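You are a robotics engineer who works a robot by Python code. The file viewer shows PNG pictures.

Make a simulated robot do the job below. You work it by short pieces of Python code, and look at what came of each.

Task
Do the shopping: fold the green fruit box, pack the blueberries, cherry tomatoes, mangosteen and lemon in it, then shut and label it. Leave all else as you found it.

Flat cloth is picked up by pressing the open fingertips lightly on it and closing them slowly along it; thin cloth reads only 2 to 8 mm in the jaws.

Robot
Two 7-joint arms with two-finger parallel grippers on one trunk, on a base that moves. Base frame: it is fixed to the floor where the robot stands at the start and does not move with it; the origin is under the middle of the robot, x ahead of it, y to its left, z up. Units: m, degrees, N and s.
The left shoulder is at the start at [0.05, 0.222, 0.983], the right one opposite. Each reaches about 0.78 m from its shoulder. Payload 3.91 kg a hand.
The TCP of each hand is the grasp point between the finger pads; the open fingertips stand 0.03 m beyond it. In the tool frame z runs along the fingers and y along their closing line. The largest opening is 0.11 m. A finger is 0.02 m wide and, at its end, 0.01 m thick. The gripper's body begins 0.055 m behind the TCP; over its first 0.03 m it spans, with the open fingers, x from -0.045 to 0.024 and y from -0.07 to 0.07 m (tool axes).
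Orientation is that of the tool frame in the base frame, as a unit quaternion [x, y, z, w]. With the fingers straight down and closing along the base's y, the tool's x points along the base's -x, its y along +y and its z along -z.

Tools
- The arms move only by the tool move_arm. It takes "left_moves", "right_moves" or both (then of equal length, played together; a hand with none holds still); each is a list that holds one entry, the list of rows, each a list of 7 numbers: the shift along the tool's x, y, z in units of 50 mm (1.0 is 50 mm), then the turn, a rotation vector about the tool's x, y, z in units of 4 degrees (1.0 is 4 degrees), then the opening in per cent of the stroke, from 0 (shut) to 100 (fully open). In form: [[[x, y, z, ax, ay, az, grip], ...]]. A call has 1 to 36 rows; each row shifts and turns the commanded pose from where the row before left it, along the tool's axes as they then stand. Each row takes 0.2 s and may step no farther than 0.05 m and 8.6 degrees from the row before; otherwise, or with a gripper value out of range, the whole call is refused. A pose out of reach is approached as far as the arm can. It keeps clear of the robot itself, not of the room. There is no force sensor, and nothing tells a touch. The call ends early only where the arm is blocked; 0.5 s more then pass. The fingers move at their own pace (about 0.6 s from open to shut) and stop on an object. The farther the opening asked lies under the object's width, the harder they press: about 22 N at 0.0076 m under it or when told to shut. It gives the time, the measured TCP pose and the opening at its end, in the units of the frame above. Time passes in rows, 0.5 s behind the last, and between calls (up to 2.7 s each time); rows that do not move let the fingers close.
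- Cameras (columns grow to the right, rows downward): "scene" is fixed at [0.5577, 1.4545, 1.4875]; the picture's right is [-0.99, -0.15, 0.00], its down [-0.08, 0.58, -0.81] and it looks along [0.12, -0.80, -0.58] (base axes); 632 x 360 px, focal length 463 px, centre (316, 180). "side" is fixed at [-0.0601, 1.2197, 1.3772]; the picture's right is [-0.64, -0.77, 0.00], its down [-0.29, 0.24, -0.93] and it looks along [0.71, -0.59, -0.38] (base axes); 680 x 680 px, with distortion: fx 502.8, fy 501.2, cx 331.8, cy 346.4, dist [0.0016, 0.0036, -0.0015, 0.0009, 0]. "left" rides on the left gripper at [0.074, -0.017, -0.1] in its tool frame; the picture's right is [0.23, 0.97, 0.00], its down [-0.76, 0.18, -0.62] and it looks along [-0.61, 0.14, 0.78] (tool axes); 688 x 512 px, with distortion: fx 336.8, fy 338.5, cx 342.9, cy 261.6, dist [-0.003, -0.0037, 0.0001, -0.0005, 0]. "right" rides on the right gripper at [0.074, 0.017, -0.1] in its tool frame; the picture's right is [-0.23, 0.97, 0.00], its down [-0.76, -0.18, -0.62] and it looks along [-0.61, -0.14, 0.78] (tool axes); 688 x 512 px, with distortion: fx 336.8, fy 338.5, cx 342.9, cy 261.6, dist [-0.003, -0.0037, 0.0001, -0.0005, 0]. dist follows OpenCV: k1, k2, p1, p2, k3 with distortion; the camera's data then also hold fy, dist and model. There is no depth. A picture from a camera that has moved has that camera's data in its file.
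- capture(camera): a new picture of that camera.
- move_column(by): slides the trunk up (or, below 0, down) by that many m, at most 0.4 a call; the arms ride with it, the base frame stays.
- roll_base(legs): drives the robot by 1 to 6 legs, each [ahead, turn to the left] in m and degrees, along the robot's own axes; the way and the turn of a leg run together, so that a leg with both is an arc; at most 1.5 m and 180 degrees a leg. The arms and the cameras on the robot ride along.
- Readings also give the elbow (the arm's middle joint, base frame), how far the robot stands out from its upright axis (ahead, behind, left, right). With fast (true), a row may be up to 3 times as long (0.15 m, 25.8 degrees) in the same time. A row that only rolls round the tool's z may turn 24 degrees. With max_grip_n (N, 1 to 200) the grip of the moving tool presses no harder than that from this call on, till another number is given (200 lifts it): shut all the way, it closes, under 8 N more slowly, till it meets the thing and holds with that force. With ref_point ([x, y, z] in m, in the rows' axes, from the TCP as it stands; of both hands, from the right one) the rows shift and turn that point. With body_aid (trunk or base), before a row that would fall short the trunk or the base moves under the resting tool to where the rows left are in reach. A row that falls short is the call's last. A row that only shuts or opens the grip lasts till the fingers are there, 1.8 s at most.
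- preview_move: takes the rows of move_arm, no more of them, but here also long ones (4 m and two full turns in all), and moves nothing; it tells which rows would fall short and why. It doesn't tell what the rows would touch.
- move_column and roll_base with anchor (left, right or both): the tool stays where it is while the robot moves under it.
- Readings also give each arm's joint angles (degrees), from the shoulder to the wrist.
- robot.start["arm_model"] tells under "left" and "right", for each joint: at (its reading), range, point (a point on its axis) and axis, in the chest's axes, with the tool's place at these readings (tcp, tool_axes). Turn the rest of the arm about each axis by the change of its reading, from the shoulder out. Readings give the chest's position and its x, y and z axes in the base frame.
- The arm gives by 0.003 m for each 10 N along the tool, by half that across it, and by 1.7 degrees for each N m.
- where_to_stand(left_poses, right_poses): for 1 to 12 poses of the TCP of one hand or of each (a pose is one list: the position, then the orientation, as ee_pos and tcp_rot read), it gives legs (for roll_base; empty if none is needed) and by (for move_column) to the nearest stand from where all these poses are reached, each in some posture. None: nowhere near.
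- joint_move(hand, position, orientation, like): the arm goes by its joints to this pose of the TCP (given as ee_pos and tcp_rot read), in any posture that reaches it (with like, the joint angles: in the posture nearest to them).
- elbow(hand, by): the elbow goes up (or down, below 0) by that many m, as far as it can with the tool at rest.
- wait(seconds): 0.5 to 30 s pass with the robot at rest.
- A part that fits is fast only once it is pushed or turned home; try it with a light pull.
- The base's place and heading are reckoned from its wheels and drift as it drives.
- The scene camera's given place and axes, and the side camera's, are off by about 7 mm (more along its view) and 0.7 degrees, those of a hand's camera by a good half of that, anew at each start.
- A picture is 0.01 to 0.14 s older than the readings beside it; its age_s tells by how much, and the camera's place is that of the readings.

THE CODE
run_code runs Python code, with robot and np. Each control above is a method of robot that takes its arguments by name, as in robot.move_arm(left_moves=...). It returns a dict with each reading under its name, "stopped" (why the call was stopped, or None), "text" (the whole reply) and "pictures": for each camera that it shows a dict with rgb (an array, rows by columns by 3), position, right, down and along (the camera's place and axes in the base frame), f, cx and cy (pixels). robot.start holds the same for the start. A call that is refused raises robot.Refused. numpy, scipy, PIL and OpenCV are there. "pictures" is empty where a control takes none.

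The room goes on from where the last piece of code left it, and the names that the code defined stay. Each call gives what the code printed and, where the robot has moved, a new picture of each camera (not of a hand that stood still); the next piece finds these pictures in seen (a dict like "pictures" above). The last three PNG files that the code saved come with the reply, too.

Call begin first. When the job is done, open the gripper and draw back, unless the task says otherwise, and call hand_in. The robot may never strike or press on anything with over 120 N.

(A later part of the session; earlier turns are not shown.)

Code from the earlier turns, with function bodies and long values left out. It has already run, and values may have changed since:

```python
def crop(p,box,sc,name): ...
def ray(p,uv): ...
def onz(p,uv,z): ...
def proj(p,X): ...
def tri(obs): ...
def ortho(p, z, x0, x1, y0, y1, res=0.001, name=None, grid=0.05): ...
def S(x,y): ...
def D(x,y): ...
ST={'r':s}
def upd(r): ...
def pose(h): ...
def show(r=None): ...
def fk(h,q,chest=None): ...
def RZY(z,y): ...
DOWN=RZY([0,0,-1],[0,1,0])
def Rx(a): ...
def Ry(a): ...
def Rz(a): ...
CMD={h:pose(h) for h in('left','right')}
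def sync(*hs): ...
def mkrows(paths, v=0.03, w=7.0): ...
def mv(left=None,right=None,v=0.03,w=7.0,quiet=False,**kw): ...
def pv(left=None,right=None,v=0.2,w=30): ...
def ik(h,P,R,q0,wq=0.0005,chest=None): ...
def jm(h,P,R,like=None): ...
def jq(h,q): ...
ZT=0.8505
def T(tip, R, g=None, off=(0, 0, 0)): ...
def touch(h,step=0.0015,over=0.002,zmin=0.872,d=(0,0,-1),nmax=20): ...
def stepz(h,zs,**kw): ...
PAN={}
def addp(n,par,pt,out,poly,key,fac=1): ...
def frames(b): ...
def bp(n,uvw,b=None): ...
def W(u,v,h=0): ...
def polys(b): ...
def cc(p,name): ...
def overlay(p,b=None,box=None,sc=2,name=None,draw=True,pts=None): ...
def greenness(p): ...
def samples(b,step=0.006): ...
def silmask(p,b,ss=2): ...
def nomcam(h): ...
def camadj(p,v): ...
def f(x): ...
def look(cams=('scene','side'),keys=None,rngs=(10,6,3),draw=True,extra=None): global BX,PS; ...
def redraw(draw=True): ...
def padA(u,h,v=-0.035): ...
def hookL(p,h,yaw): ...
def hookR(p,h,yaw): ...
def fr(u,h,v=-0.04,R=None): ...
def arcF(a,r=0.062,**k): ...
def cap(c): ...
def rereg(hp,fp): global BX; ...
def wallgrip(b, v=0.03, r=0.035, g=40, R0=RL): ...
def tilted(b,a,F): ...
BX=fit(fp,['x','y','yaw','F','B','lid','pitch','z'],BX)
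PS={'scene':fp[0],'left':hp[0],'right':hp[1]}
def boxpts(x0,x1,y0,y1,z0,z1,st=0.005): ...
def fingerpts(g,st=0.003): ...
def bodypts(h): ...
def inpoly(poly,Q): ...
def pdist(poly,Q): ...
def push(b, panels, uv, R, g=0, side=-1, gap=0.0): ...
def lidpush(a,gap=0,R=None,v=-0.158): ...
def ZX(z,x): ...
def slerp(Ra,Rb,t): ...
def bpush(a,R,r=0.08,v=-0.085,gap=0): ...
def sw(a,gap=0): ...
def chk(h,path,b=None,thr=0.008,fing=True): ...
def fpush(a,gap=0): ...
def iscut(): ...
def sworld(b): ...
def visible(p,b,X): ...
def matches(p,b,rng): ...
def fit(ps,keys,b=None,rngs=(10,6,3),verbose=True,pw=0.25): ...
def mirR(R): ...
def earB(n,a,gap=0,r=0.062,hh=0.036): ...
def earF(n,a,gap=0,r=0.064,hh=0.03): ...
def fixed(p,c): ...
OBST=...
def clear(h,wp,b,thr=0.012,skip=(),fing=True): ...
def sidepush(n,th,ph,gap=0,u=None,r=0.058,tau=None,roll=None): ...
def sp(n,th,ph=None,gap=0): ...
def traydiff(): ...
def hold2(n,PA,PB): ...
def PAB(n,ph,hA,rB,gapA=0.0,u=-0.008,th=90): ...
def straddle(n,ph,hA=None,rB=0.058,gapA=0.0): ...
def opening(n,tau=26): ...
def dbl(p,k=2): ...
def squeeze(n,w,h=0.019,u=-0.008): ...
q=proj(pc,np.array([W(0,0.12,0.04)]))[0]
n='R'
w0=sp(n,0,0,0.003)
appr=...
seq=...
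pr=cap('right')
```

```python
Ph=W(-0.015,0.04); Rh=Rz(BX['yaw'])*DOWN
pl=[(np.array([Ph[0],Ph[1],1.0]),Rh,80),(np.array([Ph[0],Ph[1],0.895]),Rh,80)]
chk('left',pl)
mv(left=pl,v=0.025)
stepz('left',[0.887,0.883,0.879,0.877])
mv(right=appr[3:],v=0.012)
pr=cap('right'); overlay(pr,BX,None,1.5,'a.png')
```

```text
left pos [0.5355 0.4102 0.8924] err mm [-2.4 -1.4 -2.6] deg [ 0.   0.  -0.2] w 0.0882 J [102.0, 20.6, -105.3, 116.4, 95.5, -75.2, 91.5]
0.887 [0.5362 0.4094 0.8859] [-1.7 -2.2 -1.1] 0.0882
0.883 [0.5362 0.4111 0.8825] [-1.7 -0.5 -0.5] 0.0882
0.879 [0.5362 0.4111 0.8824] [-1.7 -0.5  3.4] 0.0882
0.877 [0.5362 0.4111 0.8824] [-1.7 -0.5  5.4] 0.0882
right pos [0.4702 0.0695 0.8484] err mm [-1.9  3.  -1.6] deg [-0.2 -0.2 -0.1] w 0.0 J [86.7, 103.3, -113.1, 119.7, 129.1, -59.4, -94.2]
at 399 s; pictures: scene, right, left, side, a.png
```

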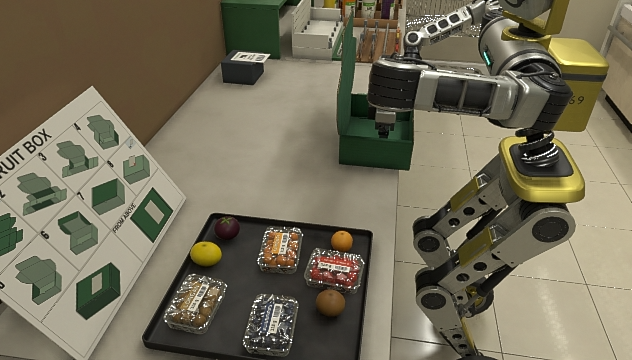

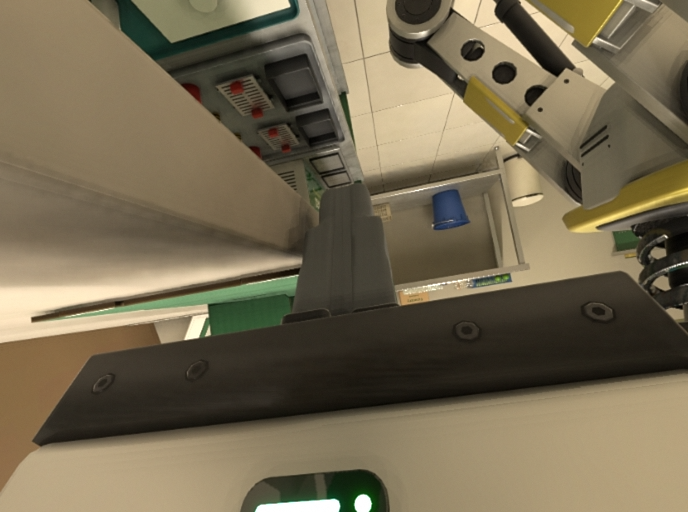

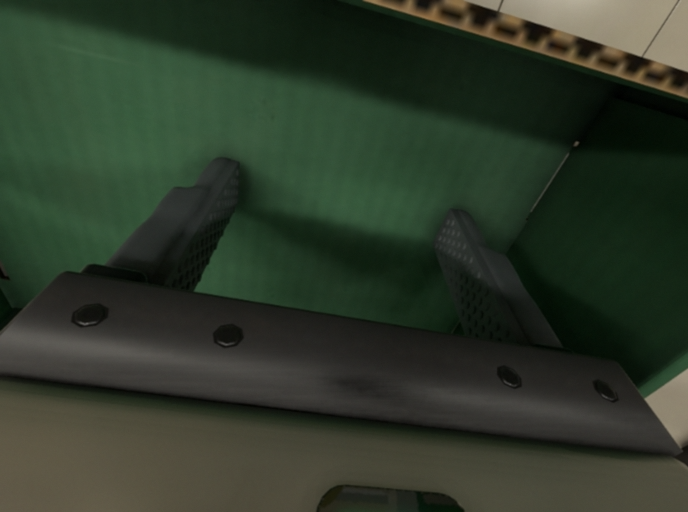

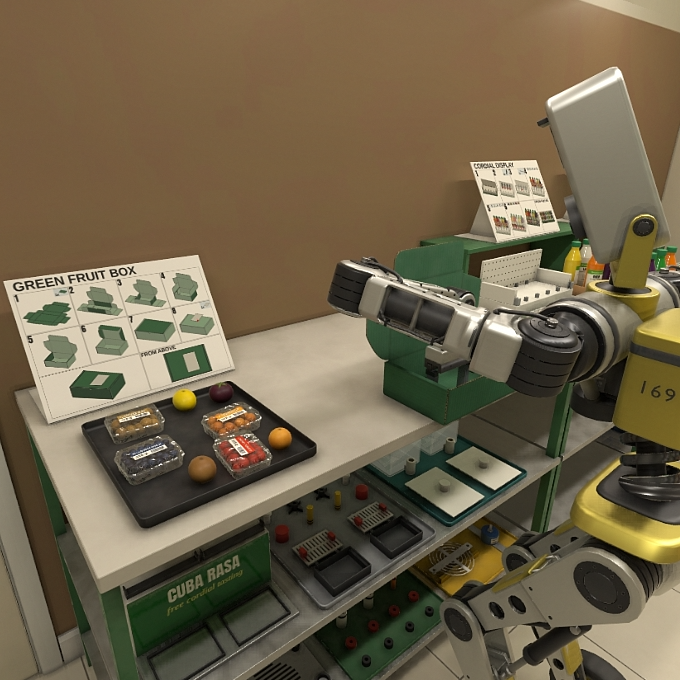

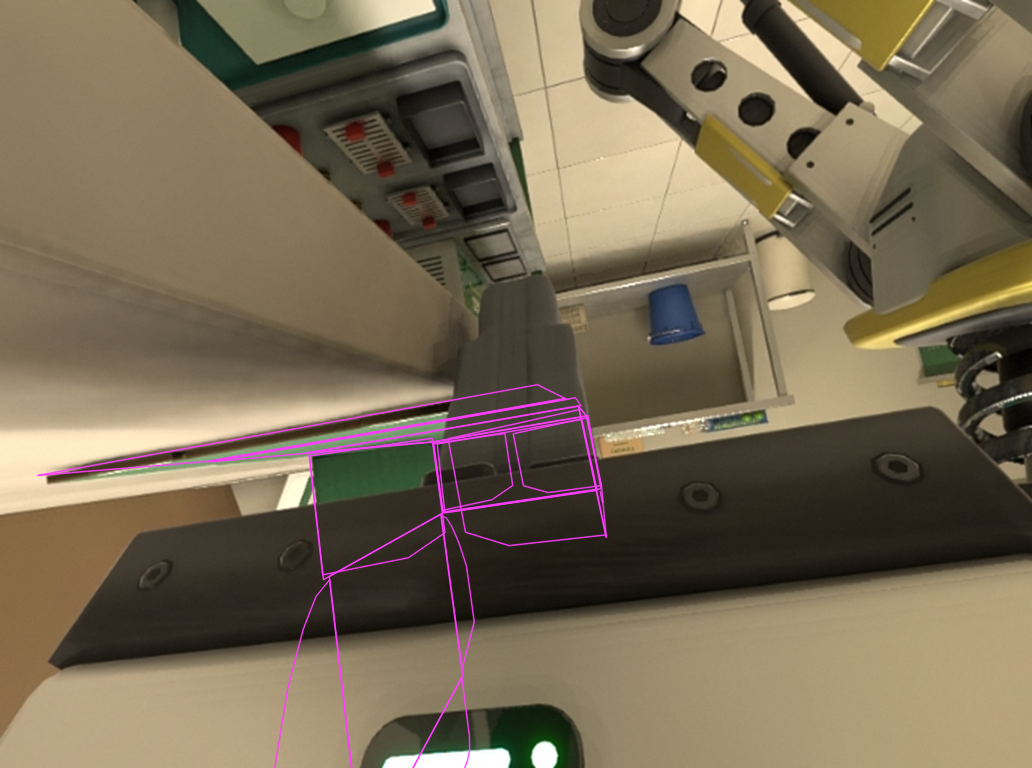

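```python
n='R'
mv(right=[sp(n,th) for th in range(3,46,3)],v=0.015)
BX.update(sR=45,iR=0.15*45)
look(('scene','right'),['sR','iR'],rngs=(14,8,4))
```

```text
right pos [0.5314 0.1179 0.9694] err mm [-0.1  0.9 -1.7] deg [-0.3 -0.1 -0.1] w 0.0 J [93.3, 93.5, -93.5, 121.9, 132.3, -68.4, -68.3]
n [339, 76] med 0.5 {'sR': 40.1, 'iR': 16.8}
at 402 s; pictures: scene, right, side, o_scene.png, o_right.png
```

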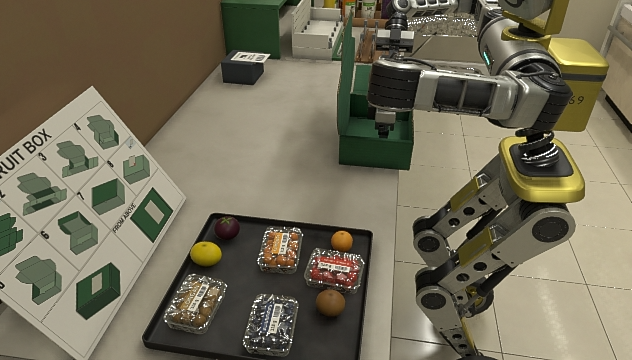

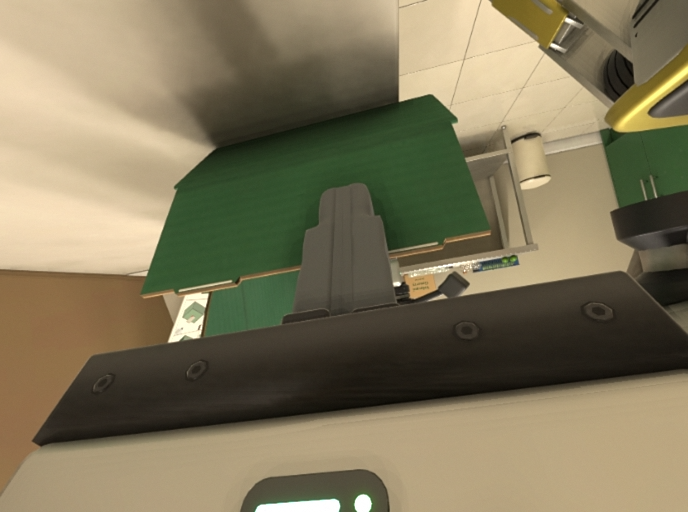

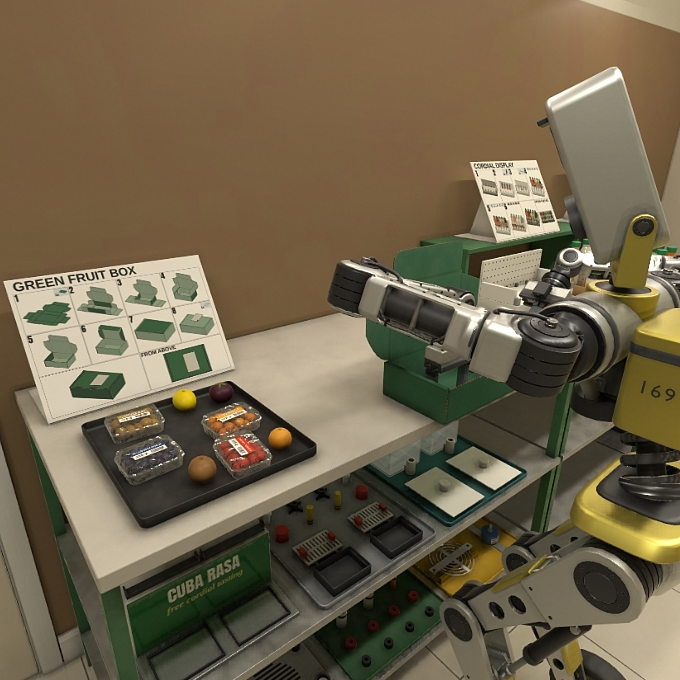

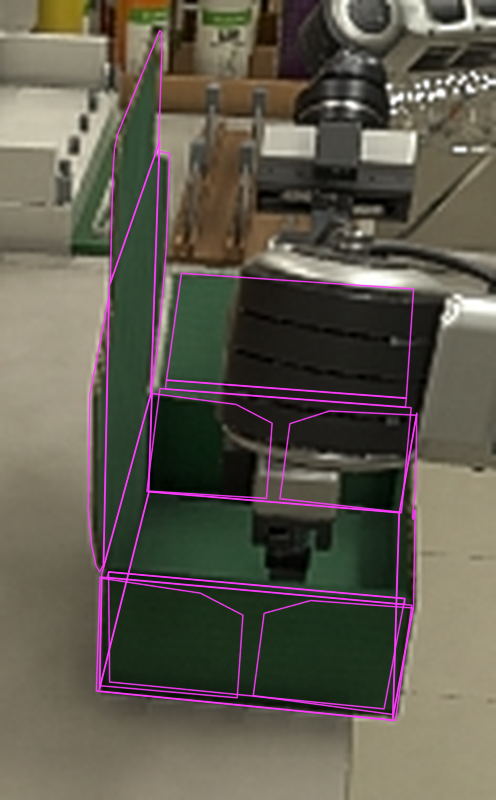

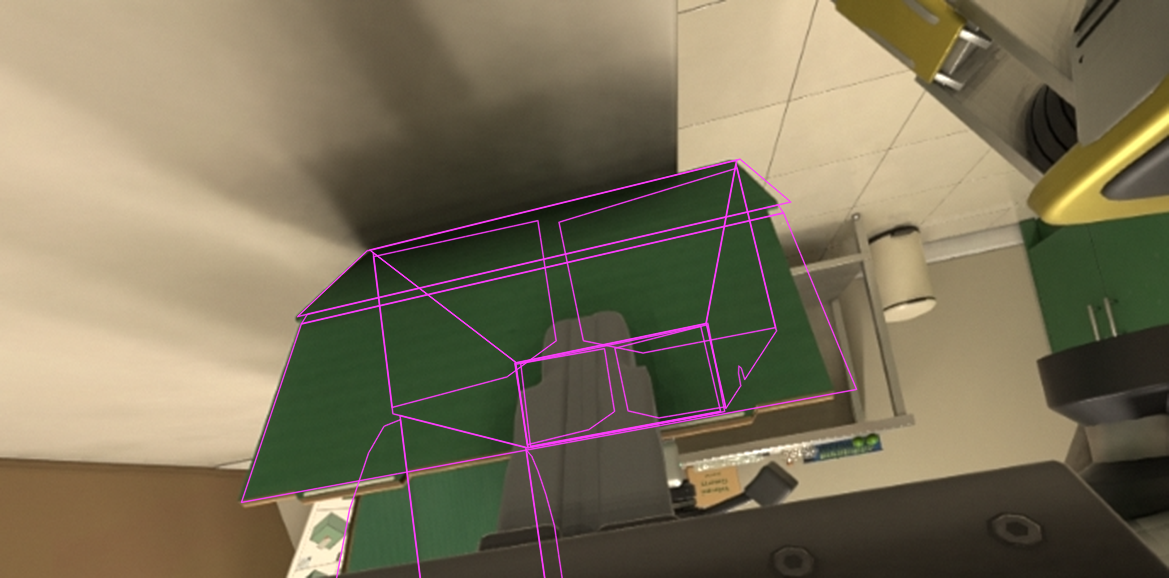

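```python
n='R'
mv(right=[sp(n,th,0.25*th) for th in range(46,75,2)],v=0.015)
mv(right=[sidepush(n,th,ph,tau=tau) for th,ph,tau in [(78,21,47),(82,23,46),(86,26,44),(89,30,42),(90,36,40),(90,43,37),(90,50,35),(90,56,33)]],v=0.008)
BX.update(sR=90,iR=56)
look(('scene','side','right'),['x','y','yaw','sR','iR'],rngs=(8,4))
```

```text
right pos [0.5413 0.1935 1.0102] err mm [-0.5  0.8 -2.7] deg [-0.1 -0.  -0.1] w 0.0 J [95.7, 82.0, -88.2, 126.7, 129.3, -62.2, 24.4]
right pos [0.5429 0.2779 0.994 ] err mm [ 0.7  0.4 -2. ] deg [-0.   0.1 -0.1] w 0.0 J [100.8, 59.9, -91.3, 129.4, 110.6, -61.8, 69.1]
n [345, 250, 80] med 0.44 {'x': 0.5532, 'y': 0.3721, 'yaw': 0.4, 'sR': 92.0, 'iR': 52.0}
at 409 s; pictures: scene, right, side, o_scene.png, o_side.png, o_right.png
```

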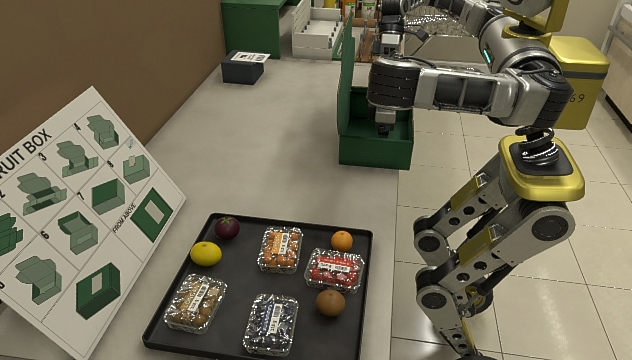

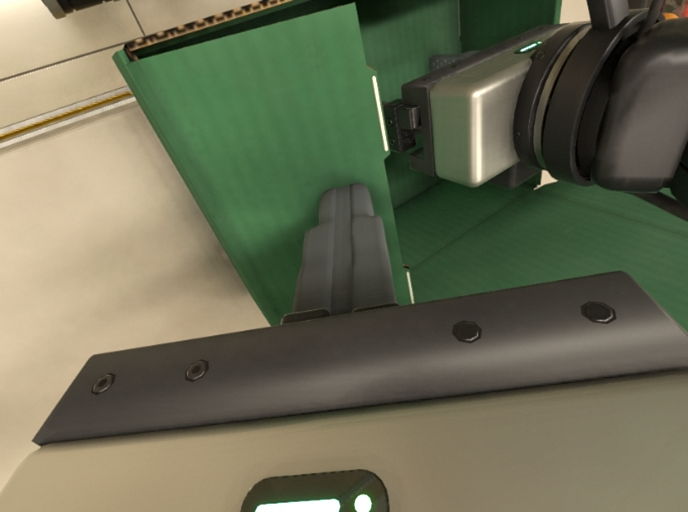

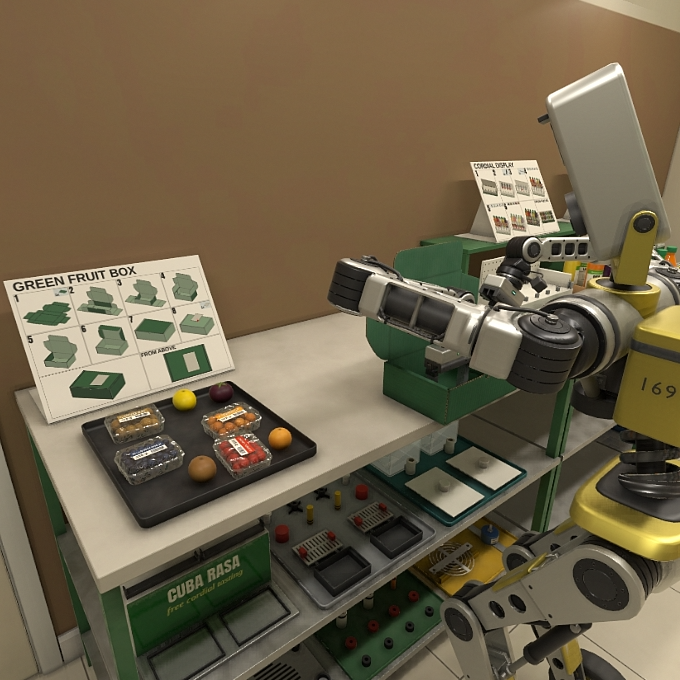

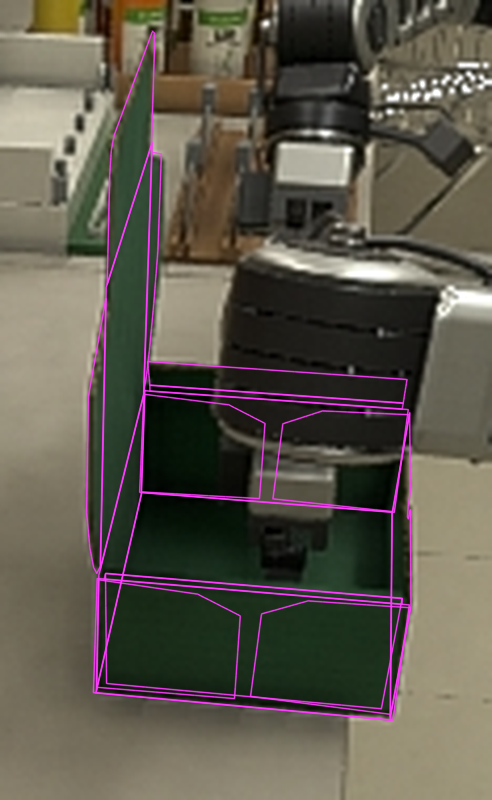

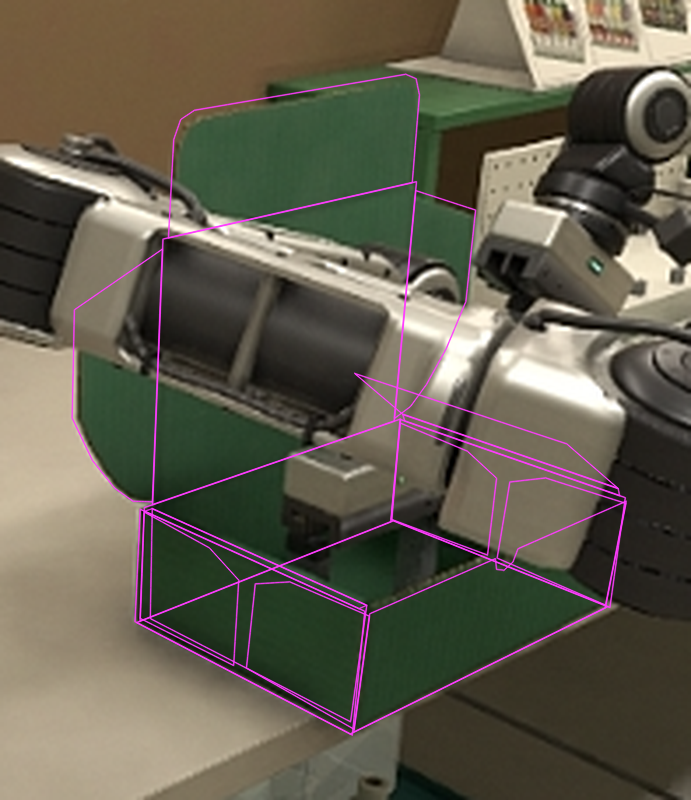

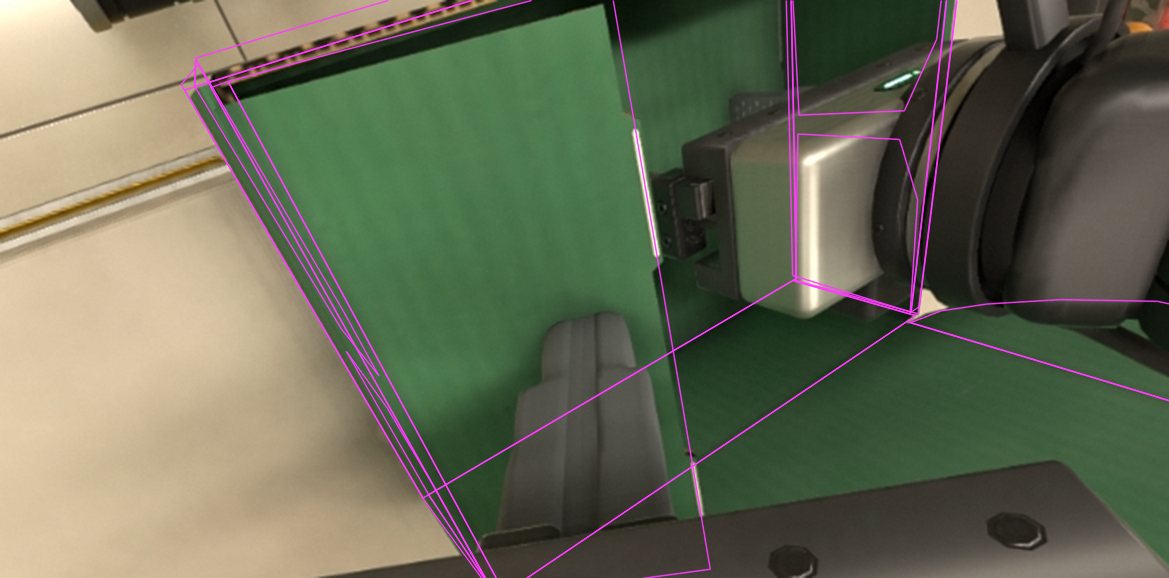

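```python
n='R'
BX.update(sR=90,iR=56,yaw=0.1,x=0.553,y=0.372)
mv(right=dbl(opening(n)),max_grip_n=15)
mv(right=dbl([straddle(n,58,gapA=.012),straddle(n,62,gapA=.005),straddle(n,67,gapA=.001)]),v=0.008,w=4)
pr=cap('right'); overlay(pr,dict(BX,iR=67),None,1.5,'a.png')
```

```text
right pos [0.5424 0.2436 0.9767] err mm [ 0.   2.4 -2.8] deg [0.2 0.1 0. ] w 0.0881 J [102.3, 63.1, -94.4, 129.6, 108.8, -67.3, 65.9]
right pos [0.5467 0.2525 0.9569] err mm [ 1.5 -0.  -2.3] deg [-0.3  0.2  0.1] w 0.076 J [93.5, 68.2, -94.2, 129.3, 111.5, -54.6, 55.5]
at 416 s; pictures: scene, right, side, a.png
```

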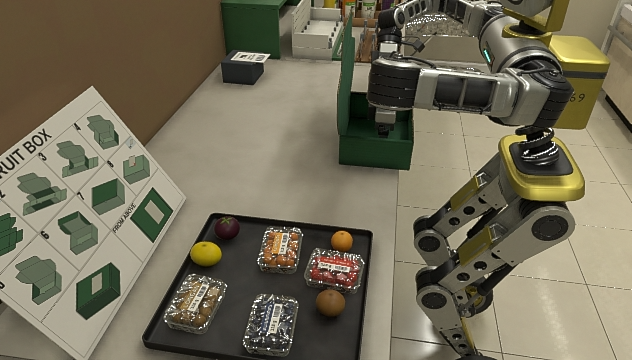

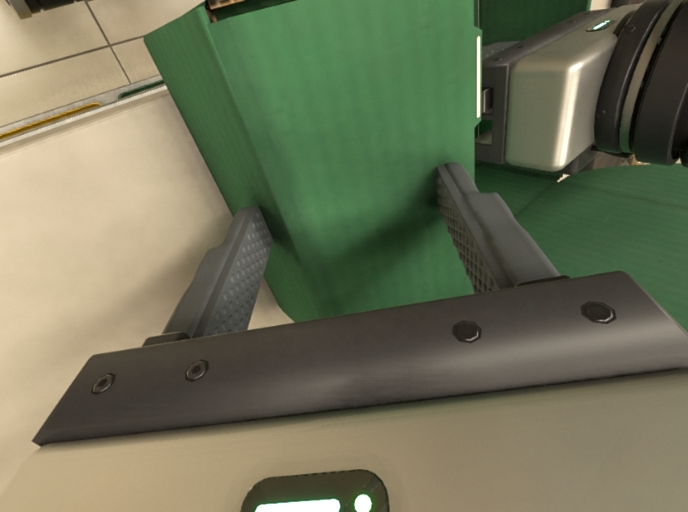

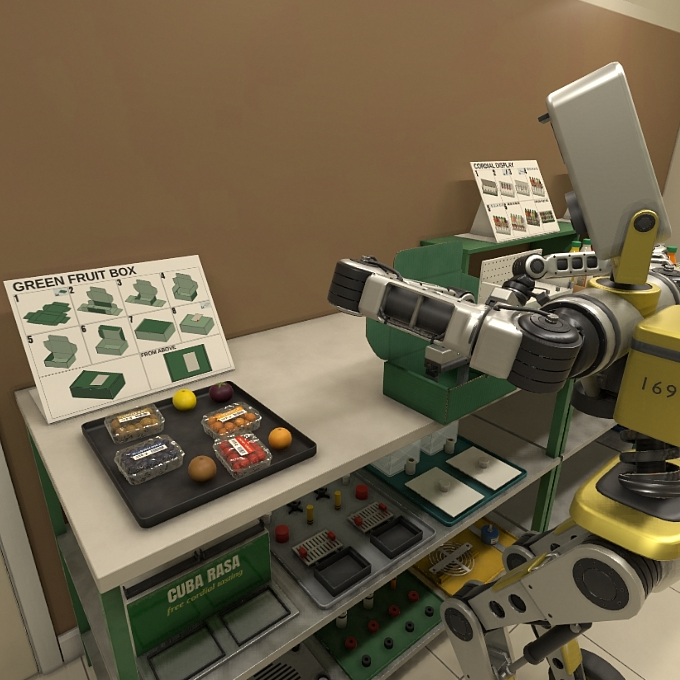

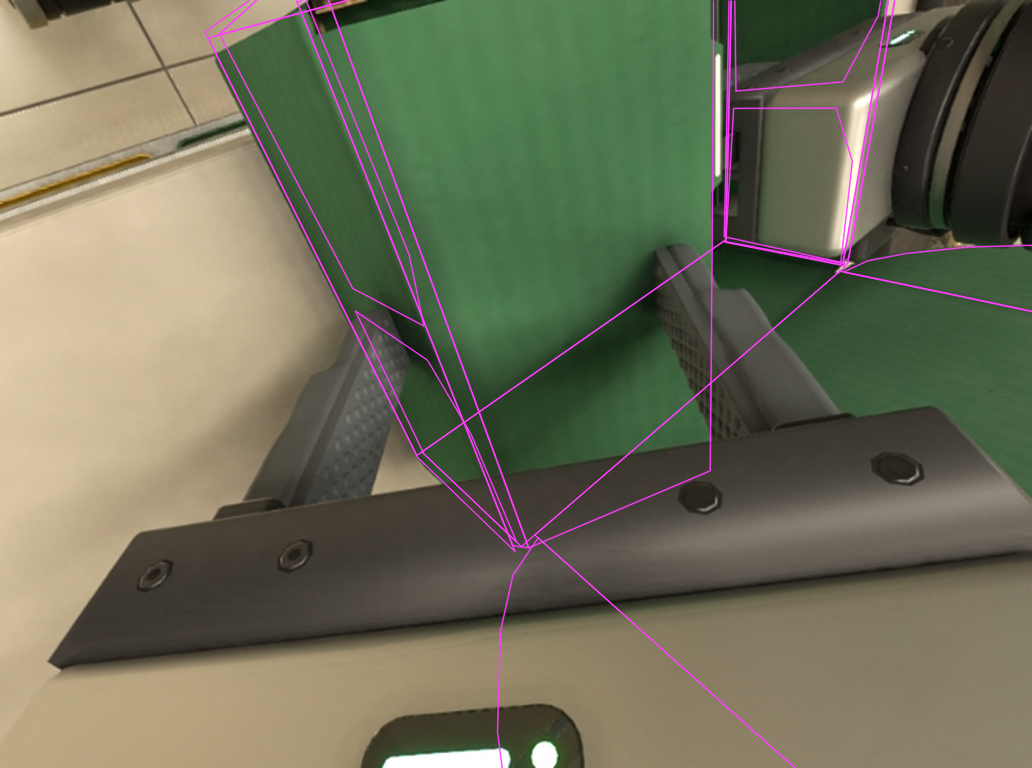

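```python
n='R'
mv(right=dbl([straddle(n,ph,gapA=.001) for ph in (74,80,86,92,99,106,113,120)]),v=0.008,w=4)
pr=cap('right'); overlay(pr,dict(BX,iR=120),None,1.5,'a.png')
```

```text
right pos [0.5451 0.2662 0.927 ] err mm [-0.1  1.5 -1.4] deg [-0.7 -0.  -0.1] w 0.0601 J [101.1, 49.1, -101.1, 127.7, 96.7, -71.0, 78.6]
at 419 s; pictures: scene, right, side, a.png
```

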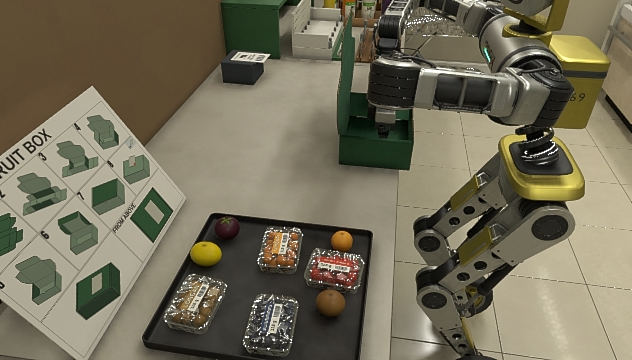

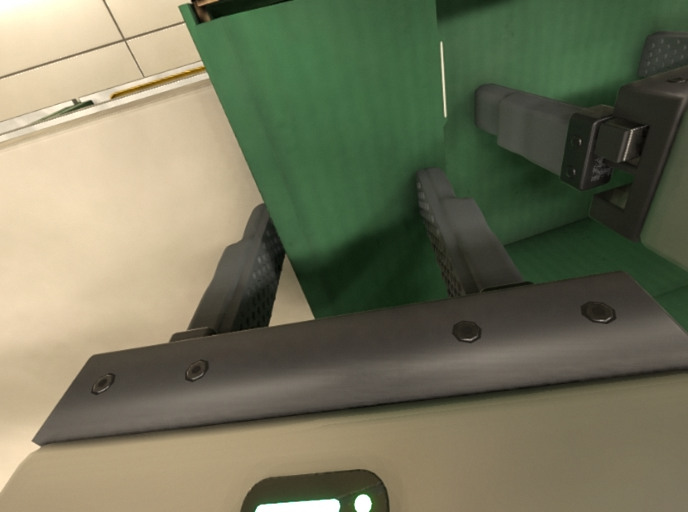

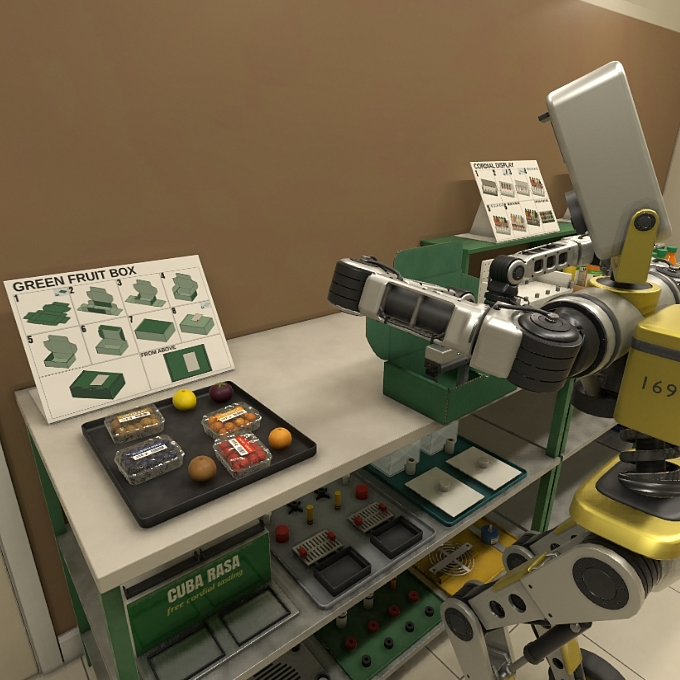

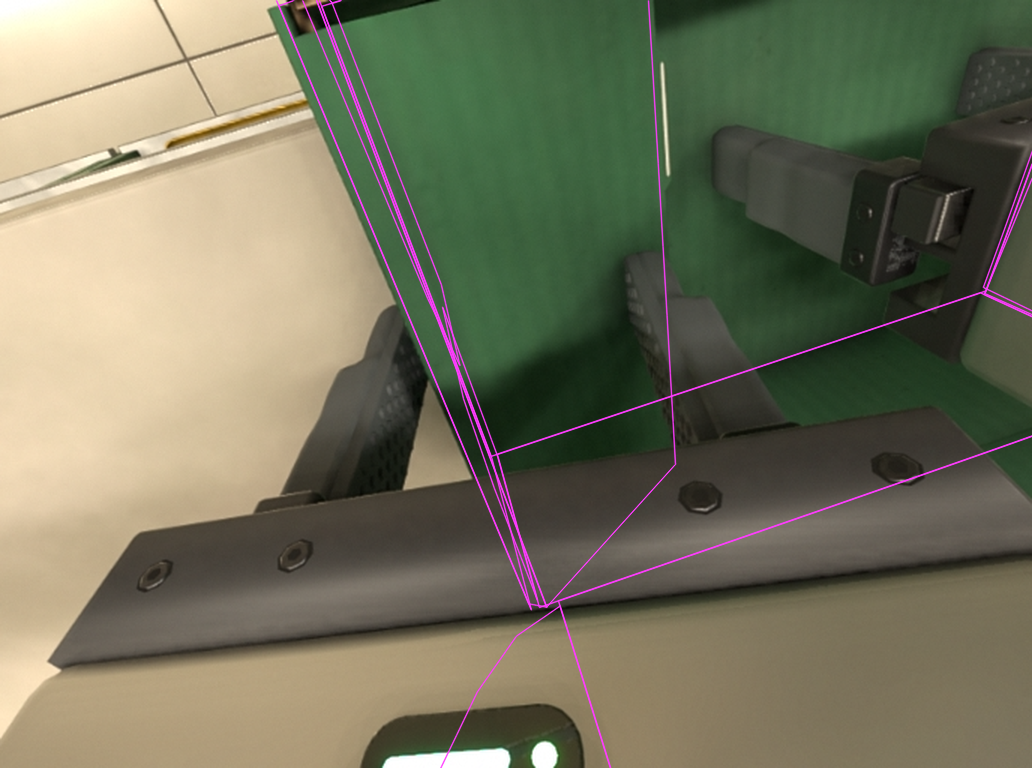

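```python
n='R'
mv(right=dbl([straddle(n,ph,gapA=.001) for ph in (127,134,141,148,155)]),v=0.008,w=4)
for w,h in [(0.032,0.019),(0.030,0.012)]:
    print(squeeze(n,w,h))
mv(right=dbl([squeeze(n,0.031,0.019),squeeze(n,0.031,0.013),squeeze(n,0.029,0.009)]),v=0.008,w=4)
pr=cap('right'); overlay(pr,dict(BX,iR=162),None,1.5,'a.png',draw=False)
```

```text
right pos [0.5456 0.2569 0.909 ] err mm [0.4 0.2 0.6] deg [-0.5 -0.   0.1] w 0.0356 J [102.4, 44.3, -105.4, 126.5, 93.8, -74.8, 82.0]
(array([0.5452, 0.2586, 0.9012]), Rotation.from_matrix(array([[-1.    , -0.0017, -0.    ],
                            [-0.0017,  1.    ,  0.    ],
                            [ 0.    ,  0.    , -1.    ]])), np.float64(29.09090909090907))
(array([0.5452, 0.2576, 0.8942]), Rotation.from_matrix(array([[-1.    , -0.0017, -0.    ],
                            [-0.0017,  1.    ,  0.    ],
                            [ 0.    ,  0.    , -1.    ]])), np.float64(27.27272727272725))
right pos [0.5446 0.2575 0.8937] err mm [-0.6  0.4  2.5] deg [-0.1 -0.1  0.1] w 0.0313 J [101.4, 40.3, -107.3, 125.2, 91.4, -77.1, 84.8]
at 423 s; pictures: scene, right, side, a.png
```

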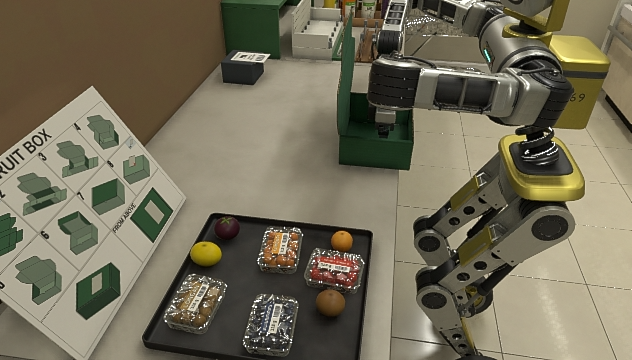

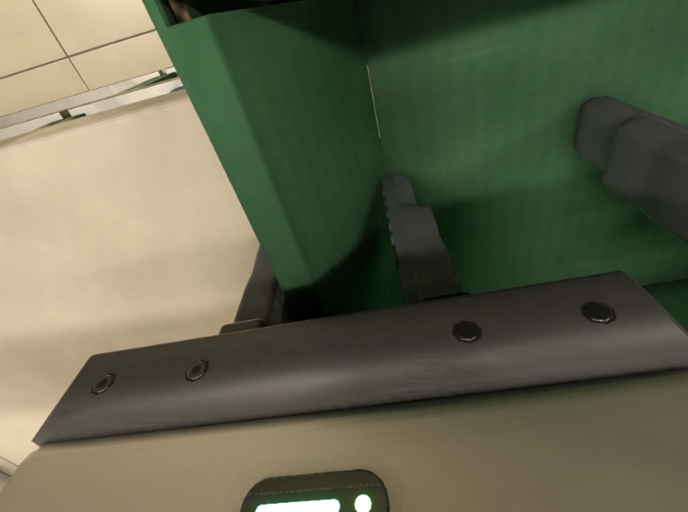

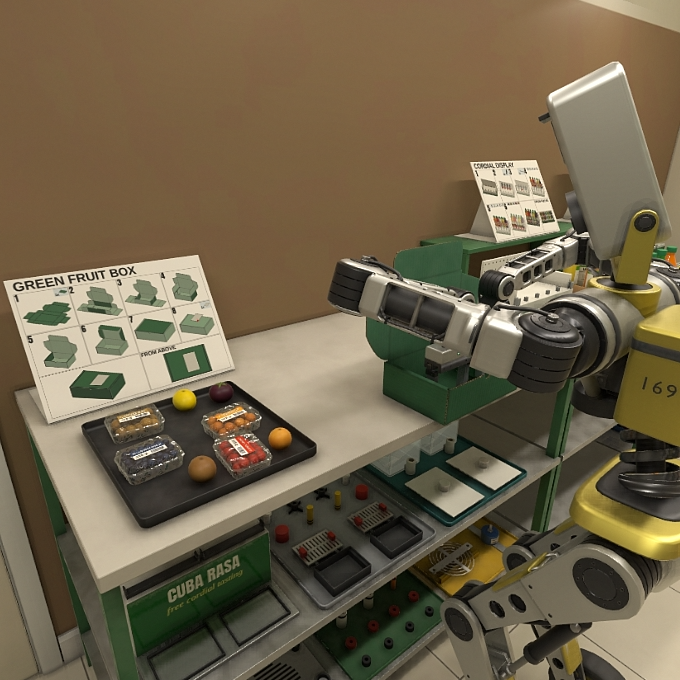

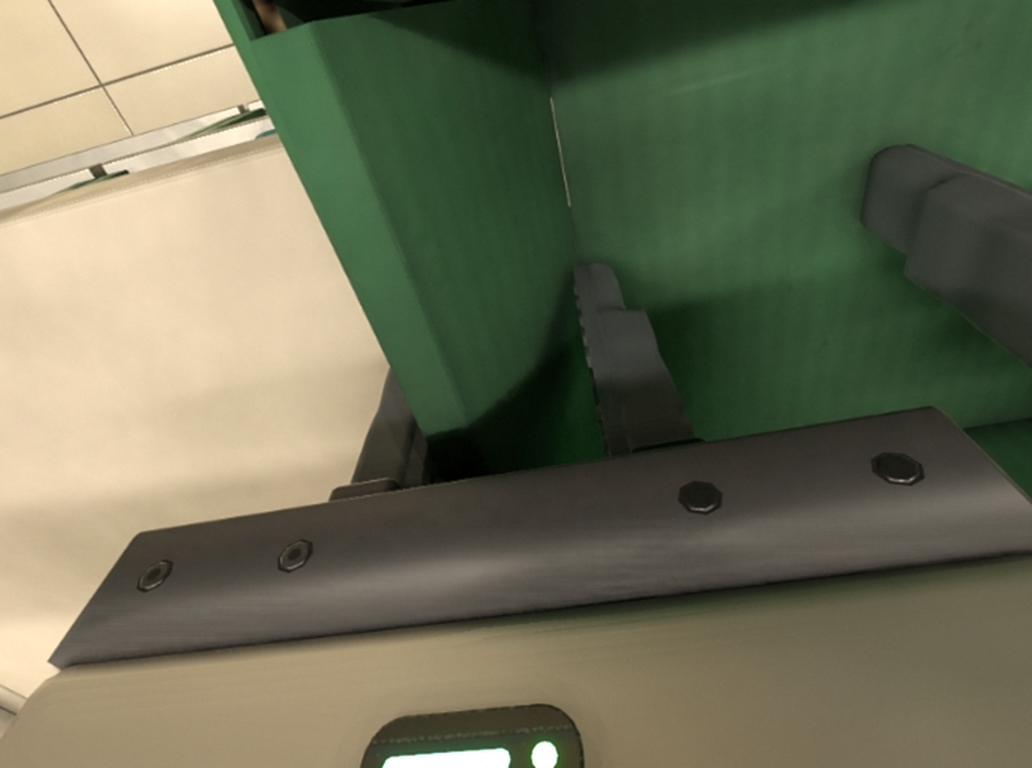

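```python
n='R'
stepz('left',[0.875])
for w,h in [(0.024,0.0115),(0.018,0.012),(0.014,0.013),(0.011,0.013)]:
    P,R,g=squeeze(n,w,h)
    r=mv(right=[(P,R,0)],max_grip_n=200)
    if r['right_gripper_width']<0.0115: break
pr=cap('right'); overlay(pr,dict(BX,iR=162),None,1.5,'a.png',draw=False)
```

```text
0.875 [0.5353 0.4109 0.8816] [-2.6 -0.7  6.6] 0.0882
right pos [0.5453 0.2566 0.8942] err mm [0.1 2.  0.5] deg [ 0.9 -0.1  0.1] w 0.0278 J [101.3, 41.5, -107.2, 125.6, 91.3, -76.4, 84.0]
right pos [0.5453 0.2561 0.8943] err mm [0.1 4.5 0.1] deg [ 1.1 -0.2  0.1] w 0.0271 J [101.3, 41.9, -107.2, 125.8, 91.3, -76.2, 83.8]
right pos [0.5451 0.2551 0.8937] err mm [-0.1  5.5 -1.5] deg [ 1.1 -0.2  0.1] w 0.0252 J [101.3, 42.2, -107.2, 126.0, 91.2, -76.2, 83.6]
right pos [0.5453 0.2523 0.8929] err mm [ 0.1  4.2 -2.3] deg [ 1.1 -0.2  0.1] w 0.0239 J [101.3, 42.4, -107.2, 126.1, 91.1, -76.2, 83.6]
at 426 s; pictures: scene, right, side, a.png
```

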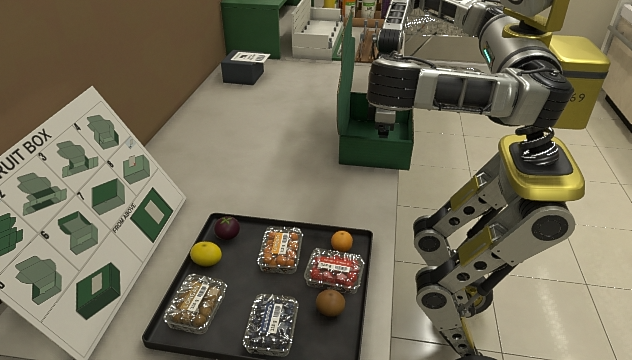

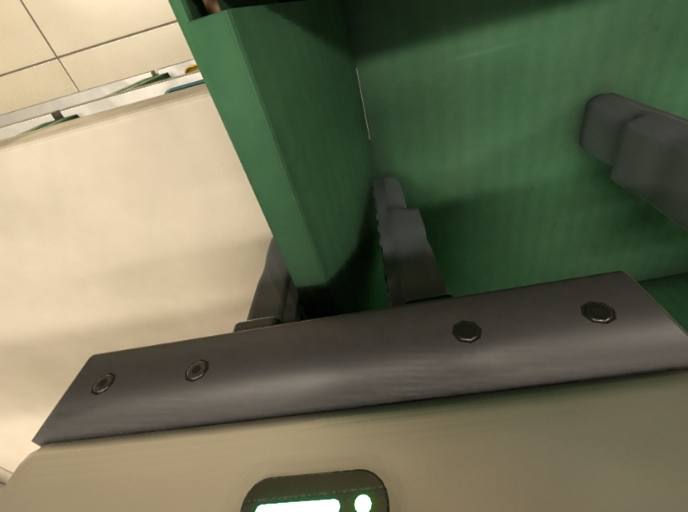

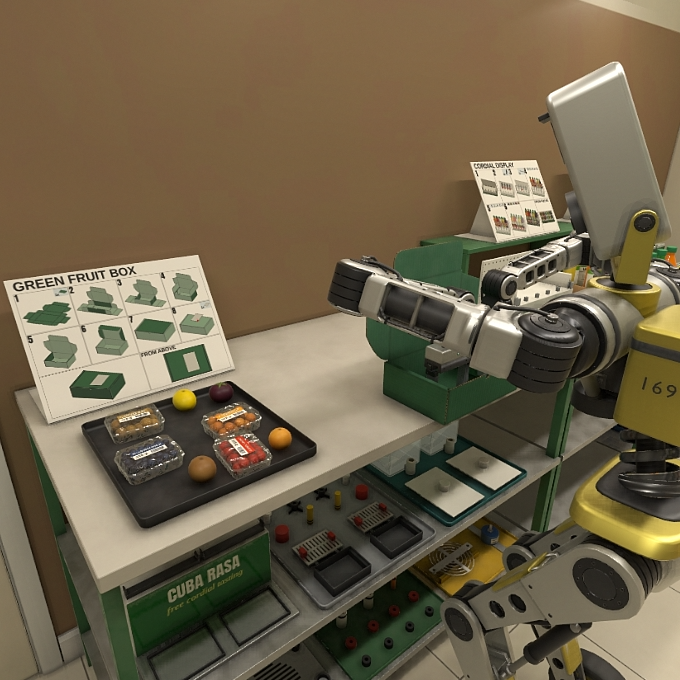

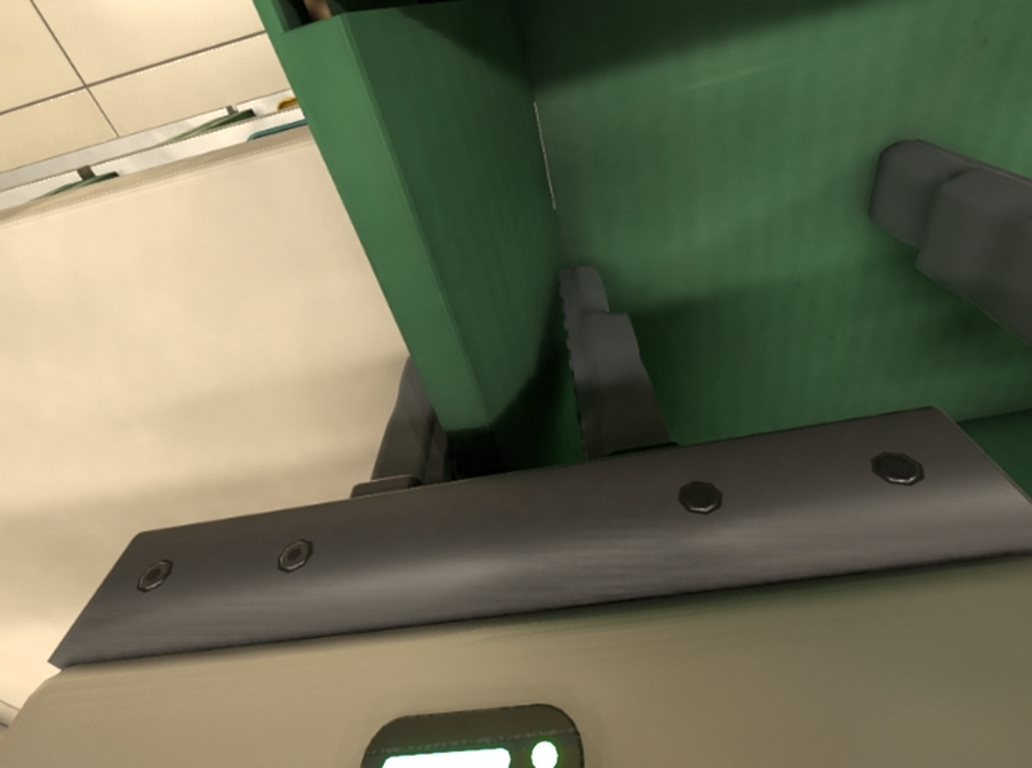

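```python
P,R=CMD['right']; P=P.copy(); P[1]+=0.002
for dz in (0.001,0.0025,0.004,0.0055):
    r=mv(right=[(P+[0,0,dz],R,0)]*2)
    if r['right_gripper_width']<0.0125: break
pr=cap('right'); overlay(pr,dict(BX,iR=162),None,1.5,'a.png',draw=False); print(pose('left')[0])
```

```text
right pos [0.5453 0.2522 0.8929] err mm [ 0.1  2.1 -3.3] deg [ 1.  -0.2  0.2] w 0.0239 J [101.3, 42.3, -107.2, 126.0, 91.2, -76.4, 83.6]
right pos [0.5438 0.2502 0.8944] err mm [-1.4  0.1 -3.3] deg [ 0.6 -0.2  0.1] w 0.0194 J [101.4, 42.3, -107.1, 126.0, 91.3, -76.9, 83.6]
right pos [0.5439 0.2499 0.8945] err mm [-1.3 -0.2 -4.7] deg [ 0.6 -0.2  0.1] w 0.0184 J [101.4, 42.3, -107.1, 126.0, 91.3, -76.9, 83.6]
right pos [0.5456 0.2506 0.8958] err mm [ 0.4  0.5 -4.9] deg [ 0.3 -0.1  0.4] w 0.0178 J [101.5, 42.2, -107.1, 126.0, 91.5, -77.2, 83.6]
[0.5354 0.4106 0.8819]
at 429 s; pictures: scene, right, side, a.png
```

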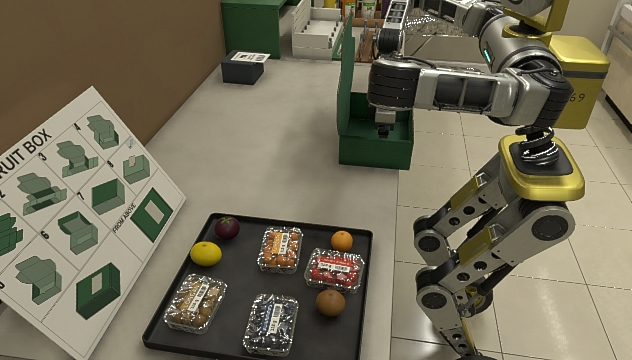

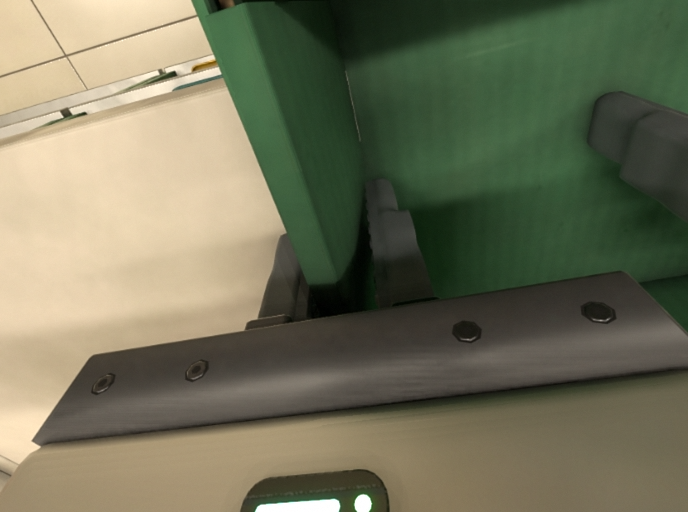

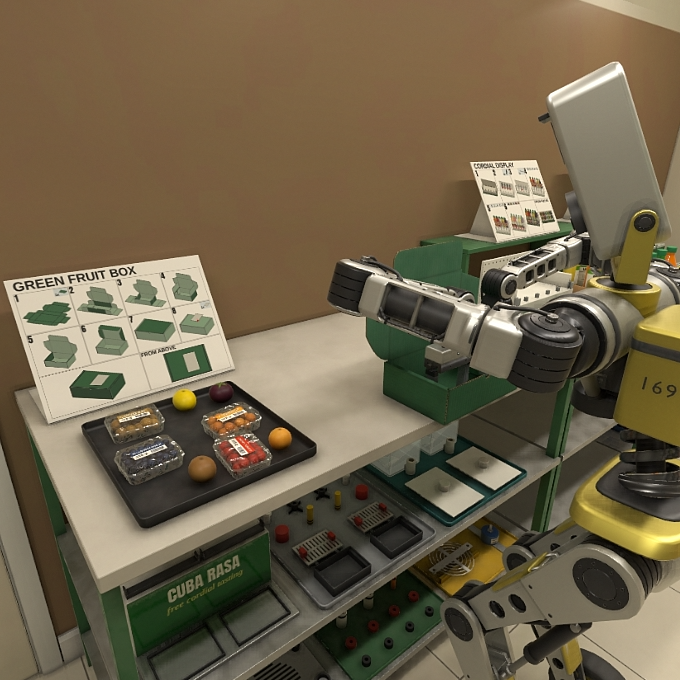

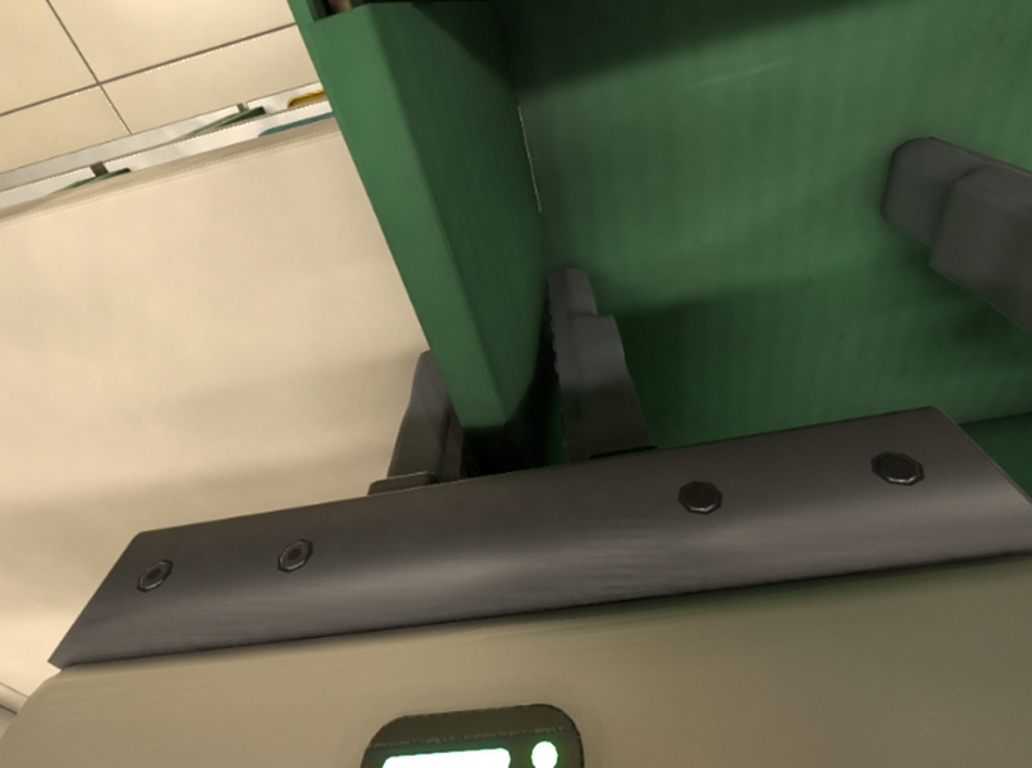

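```python
P,R=CMD['right']; P=P.copy()
for dy,dz in ((-0.002,0.0),(-0.003,0.0015),(-0.003,-0.003),(-0.003,0.0015)):
    r=mv(right=[(P+[0,dy,dz],R,0)]*3)
    if r['right_gripper_width']<0.0115: break
pr=cap('right'); overlay(pr,dict(BX,iR=162),None,1.5,'a.png',draw=False); print(pose('left')[0])
```

```text
right pos [0.545  0.2481 0.8978] err mm [-0.2 -0.  -2.9] deg [-0.3 -0.   0.2] w 0.0091 J [101.6, 42.6, -107.2, 126.1, 91.5, -77.8, 83.3]
[0.5353 0.4107 0.8816]
at 430 s; pictures: scene, right, side, a.png
```

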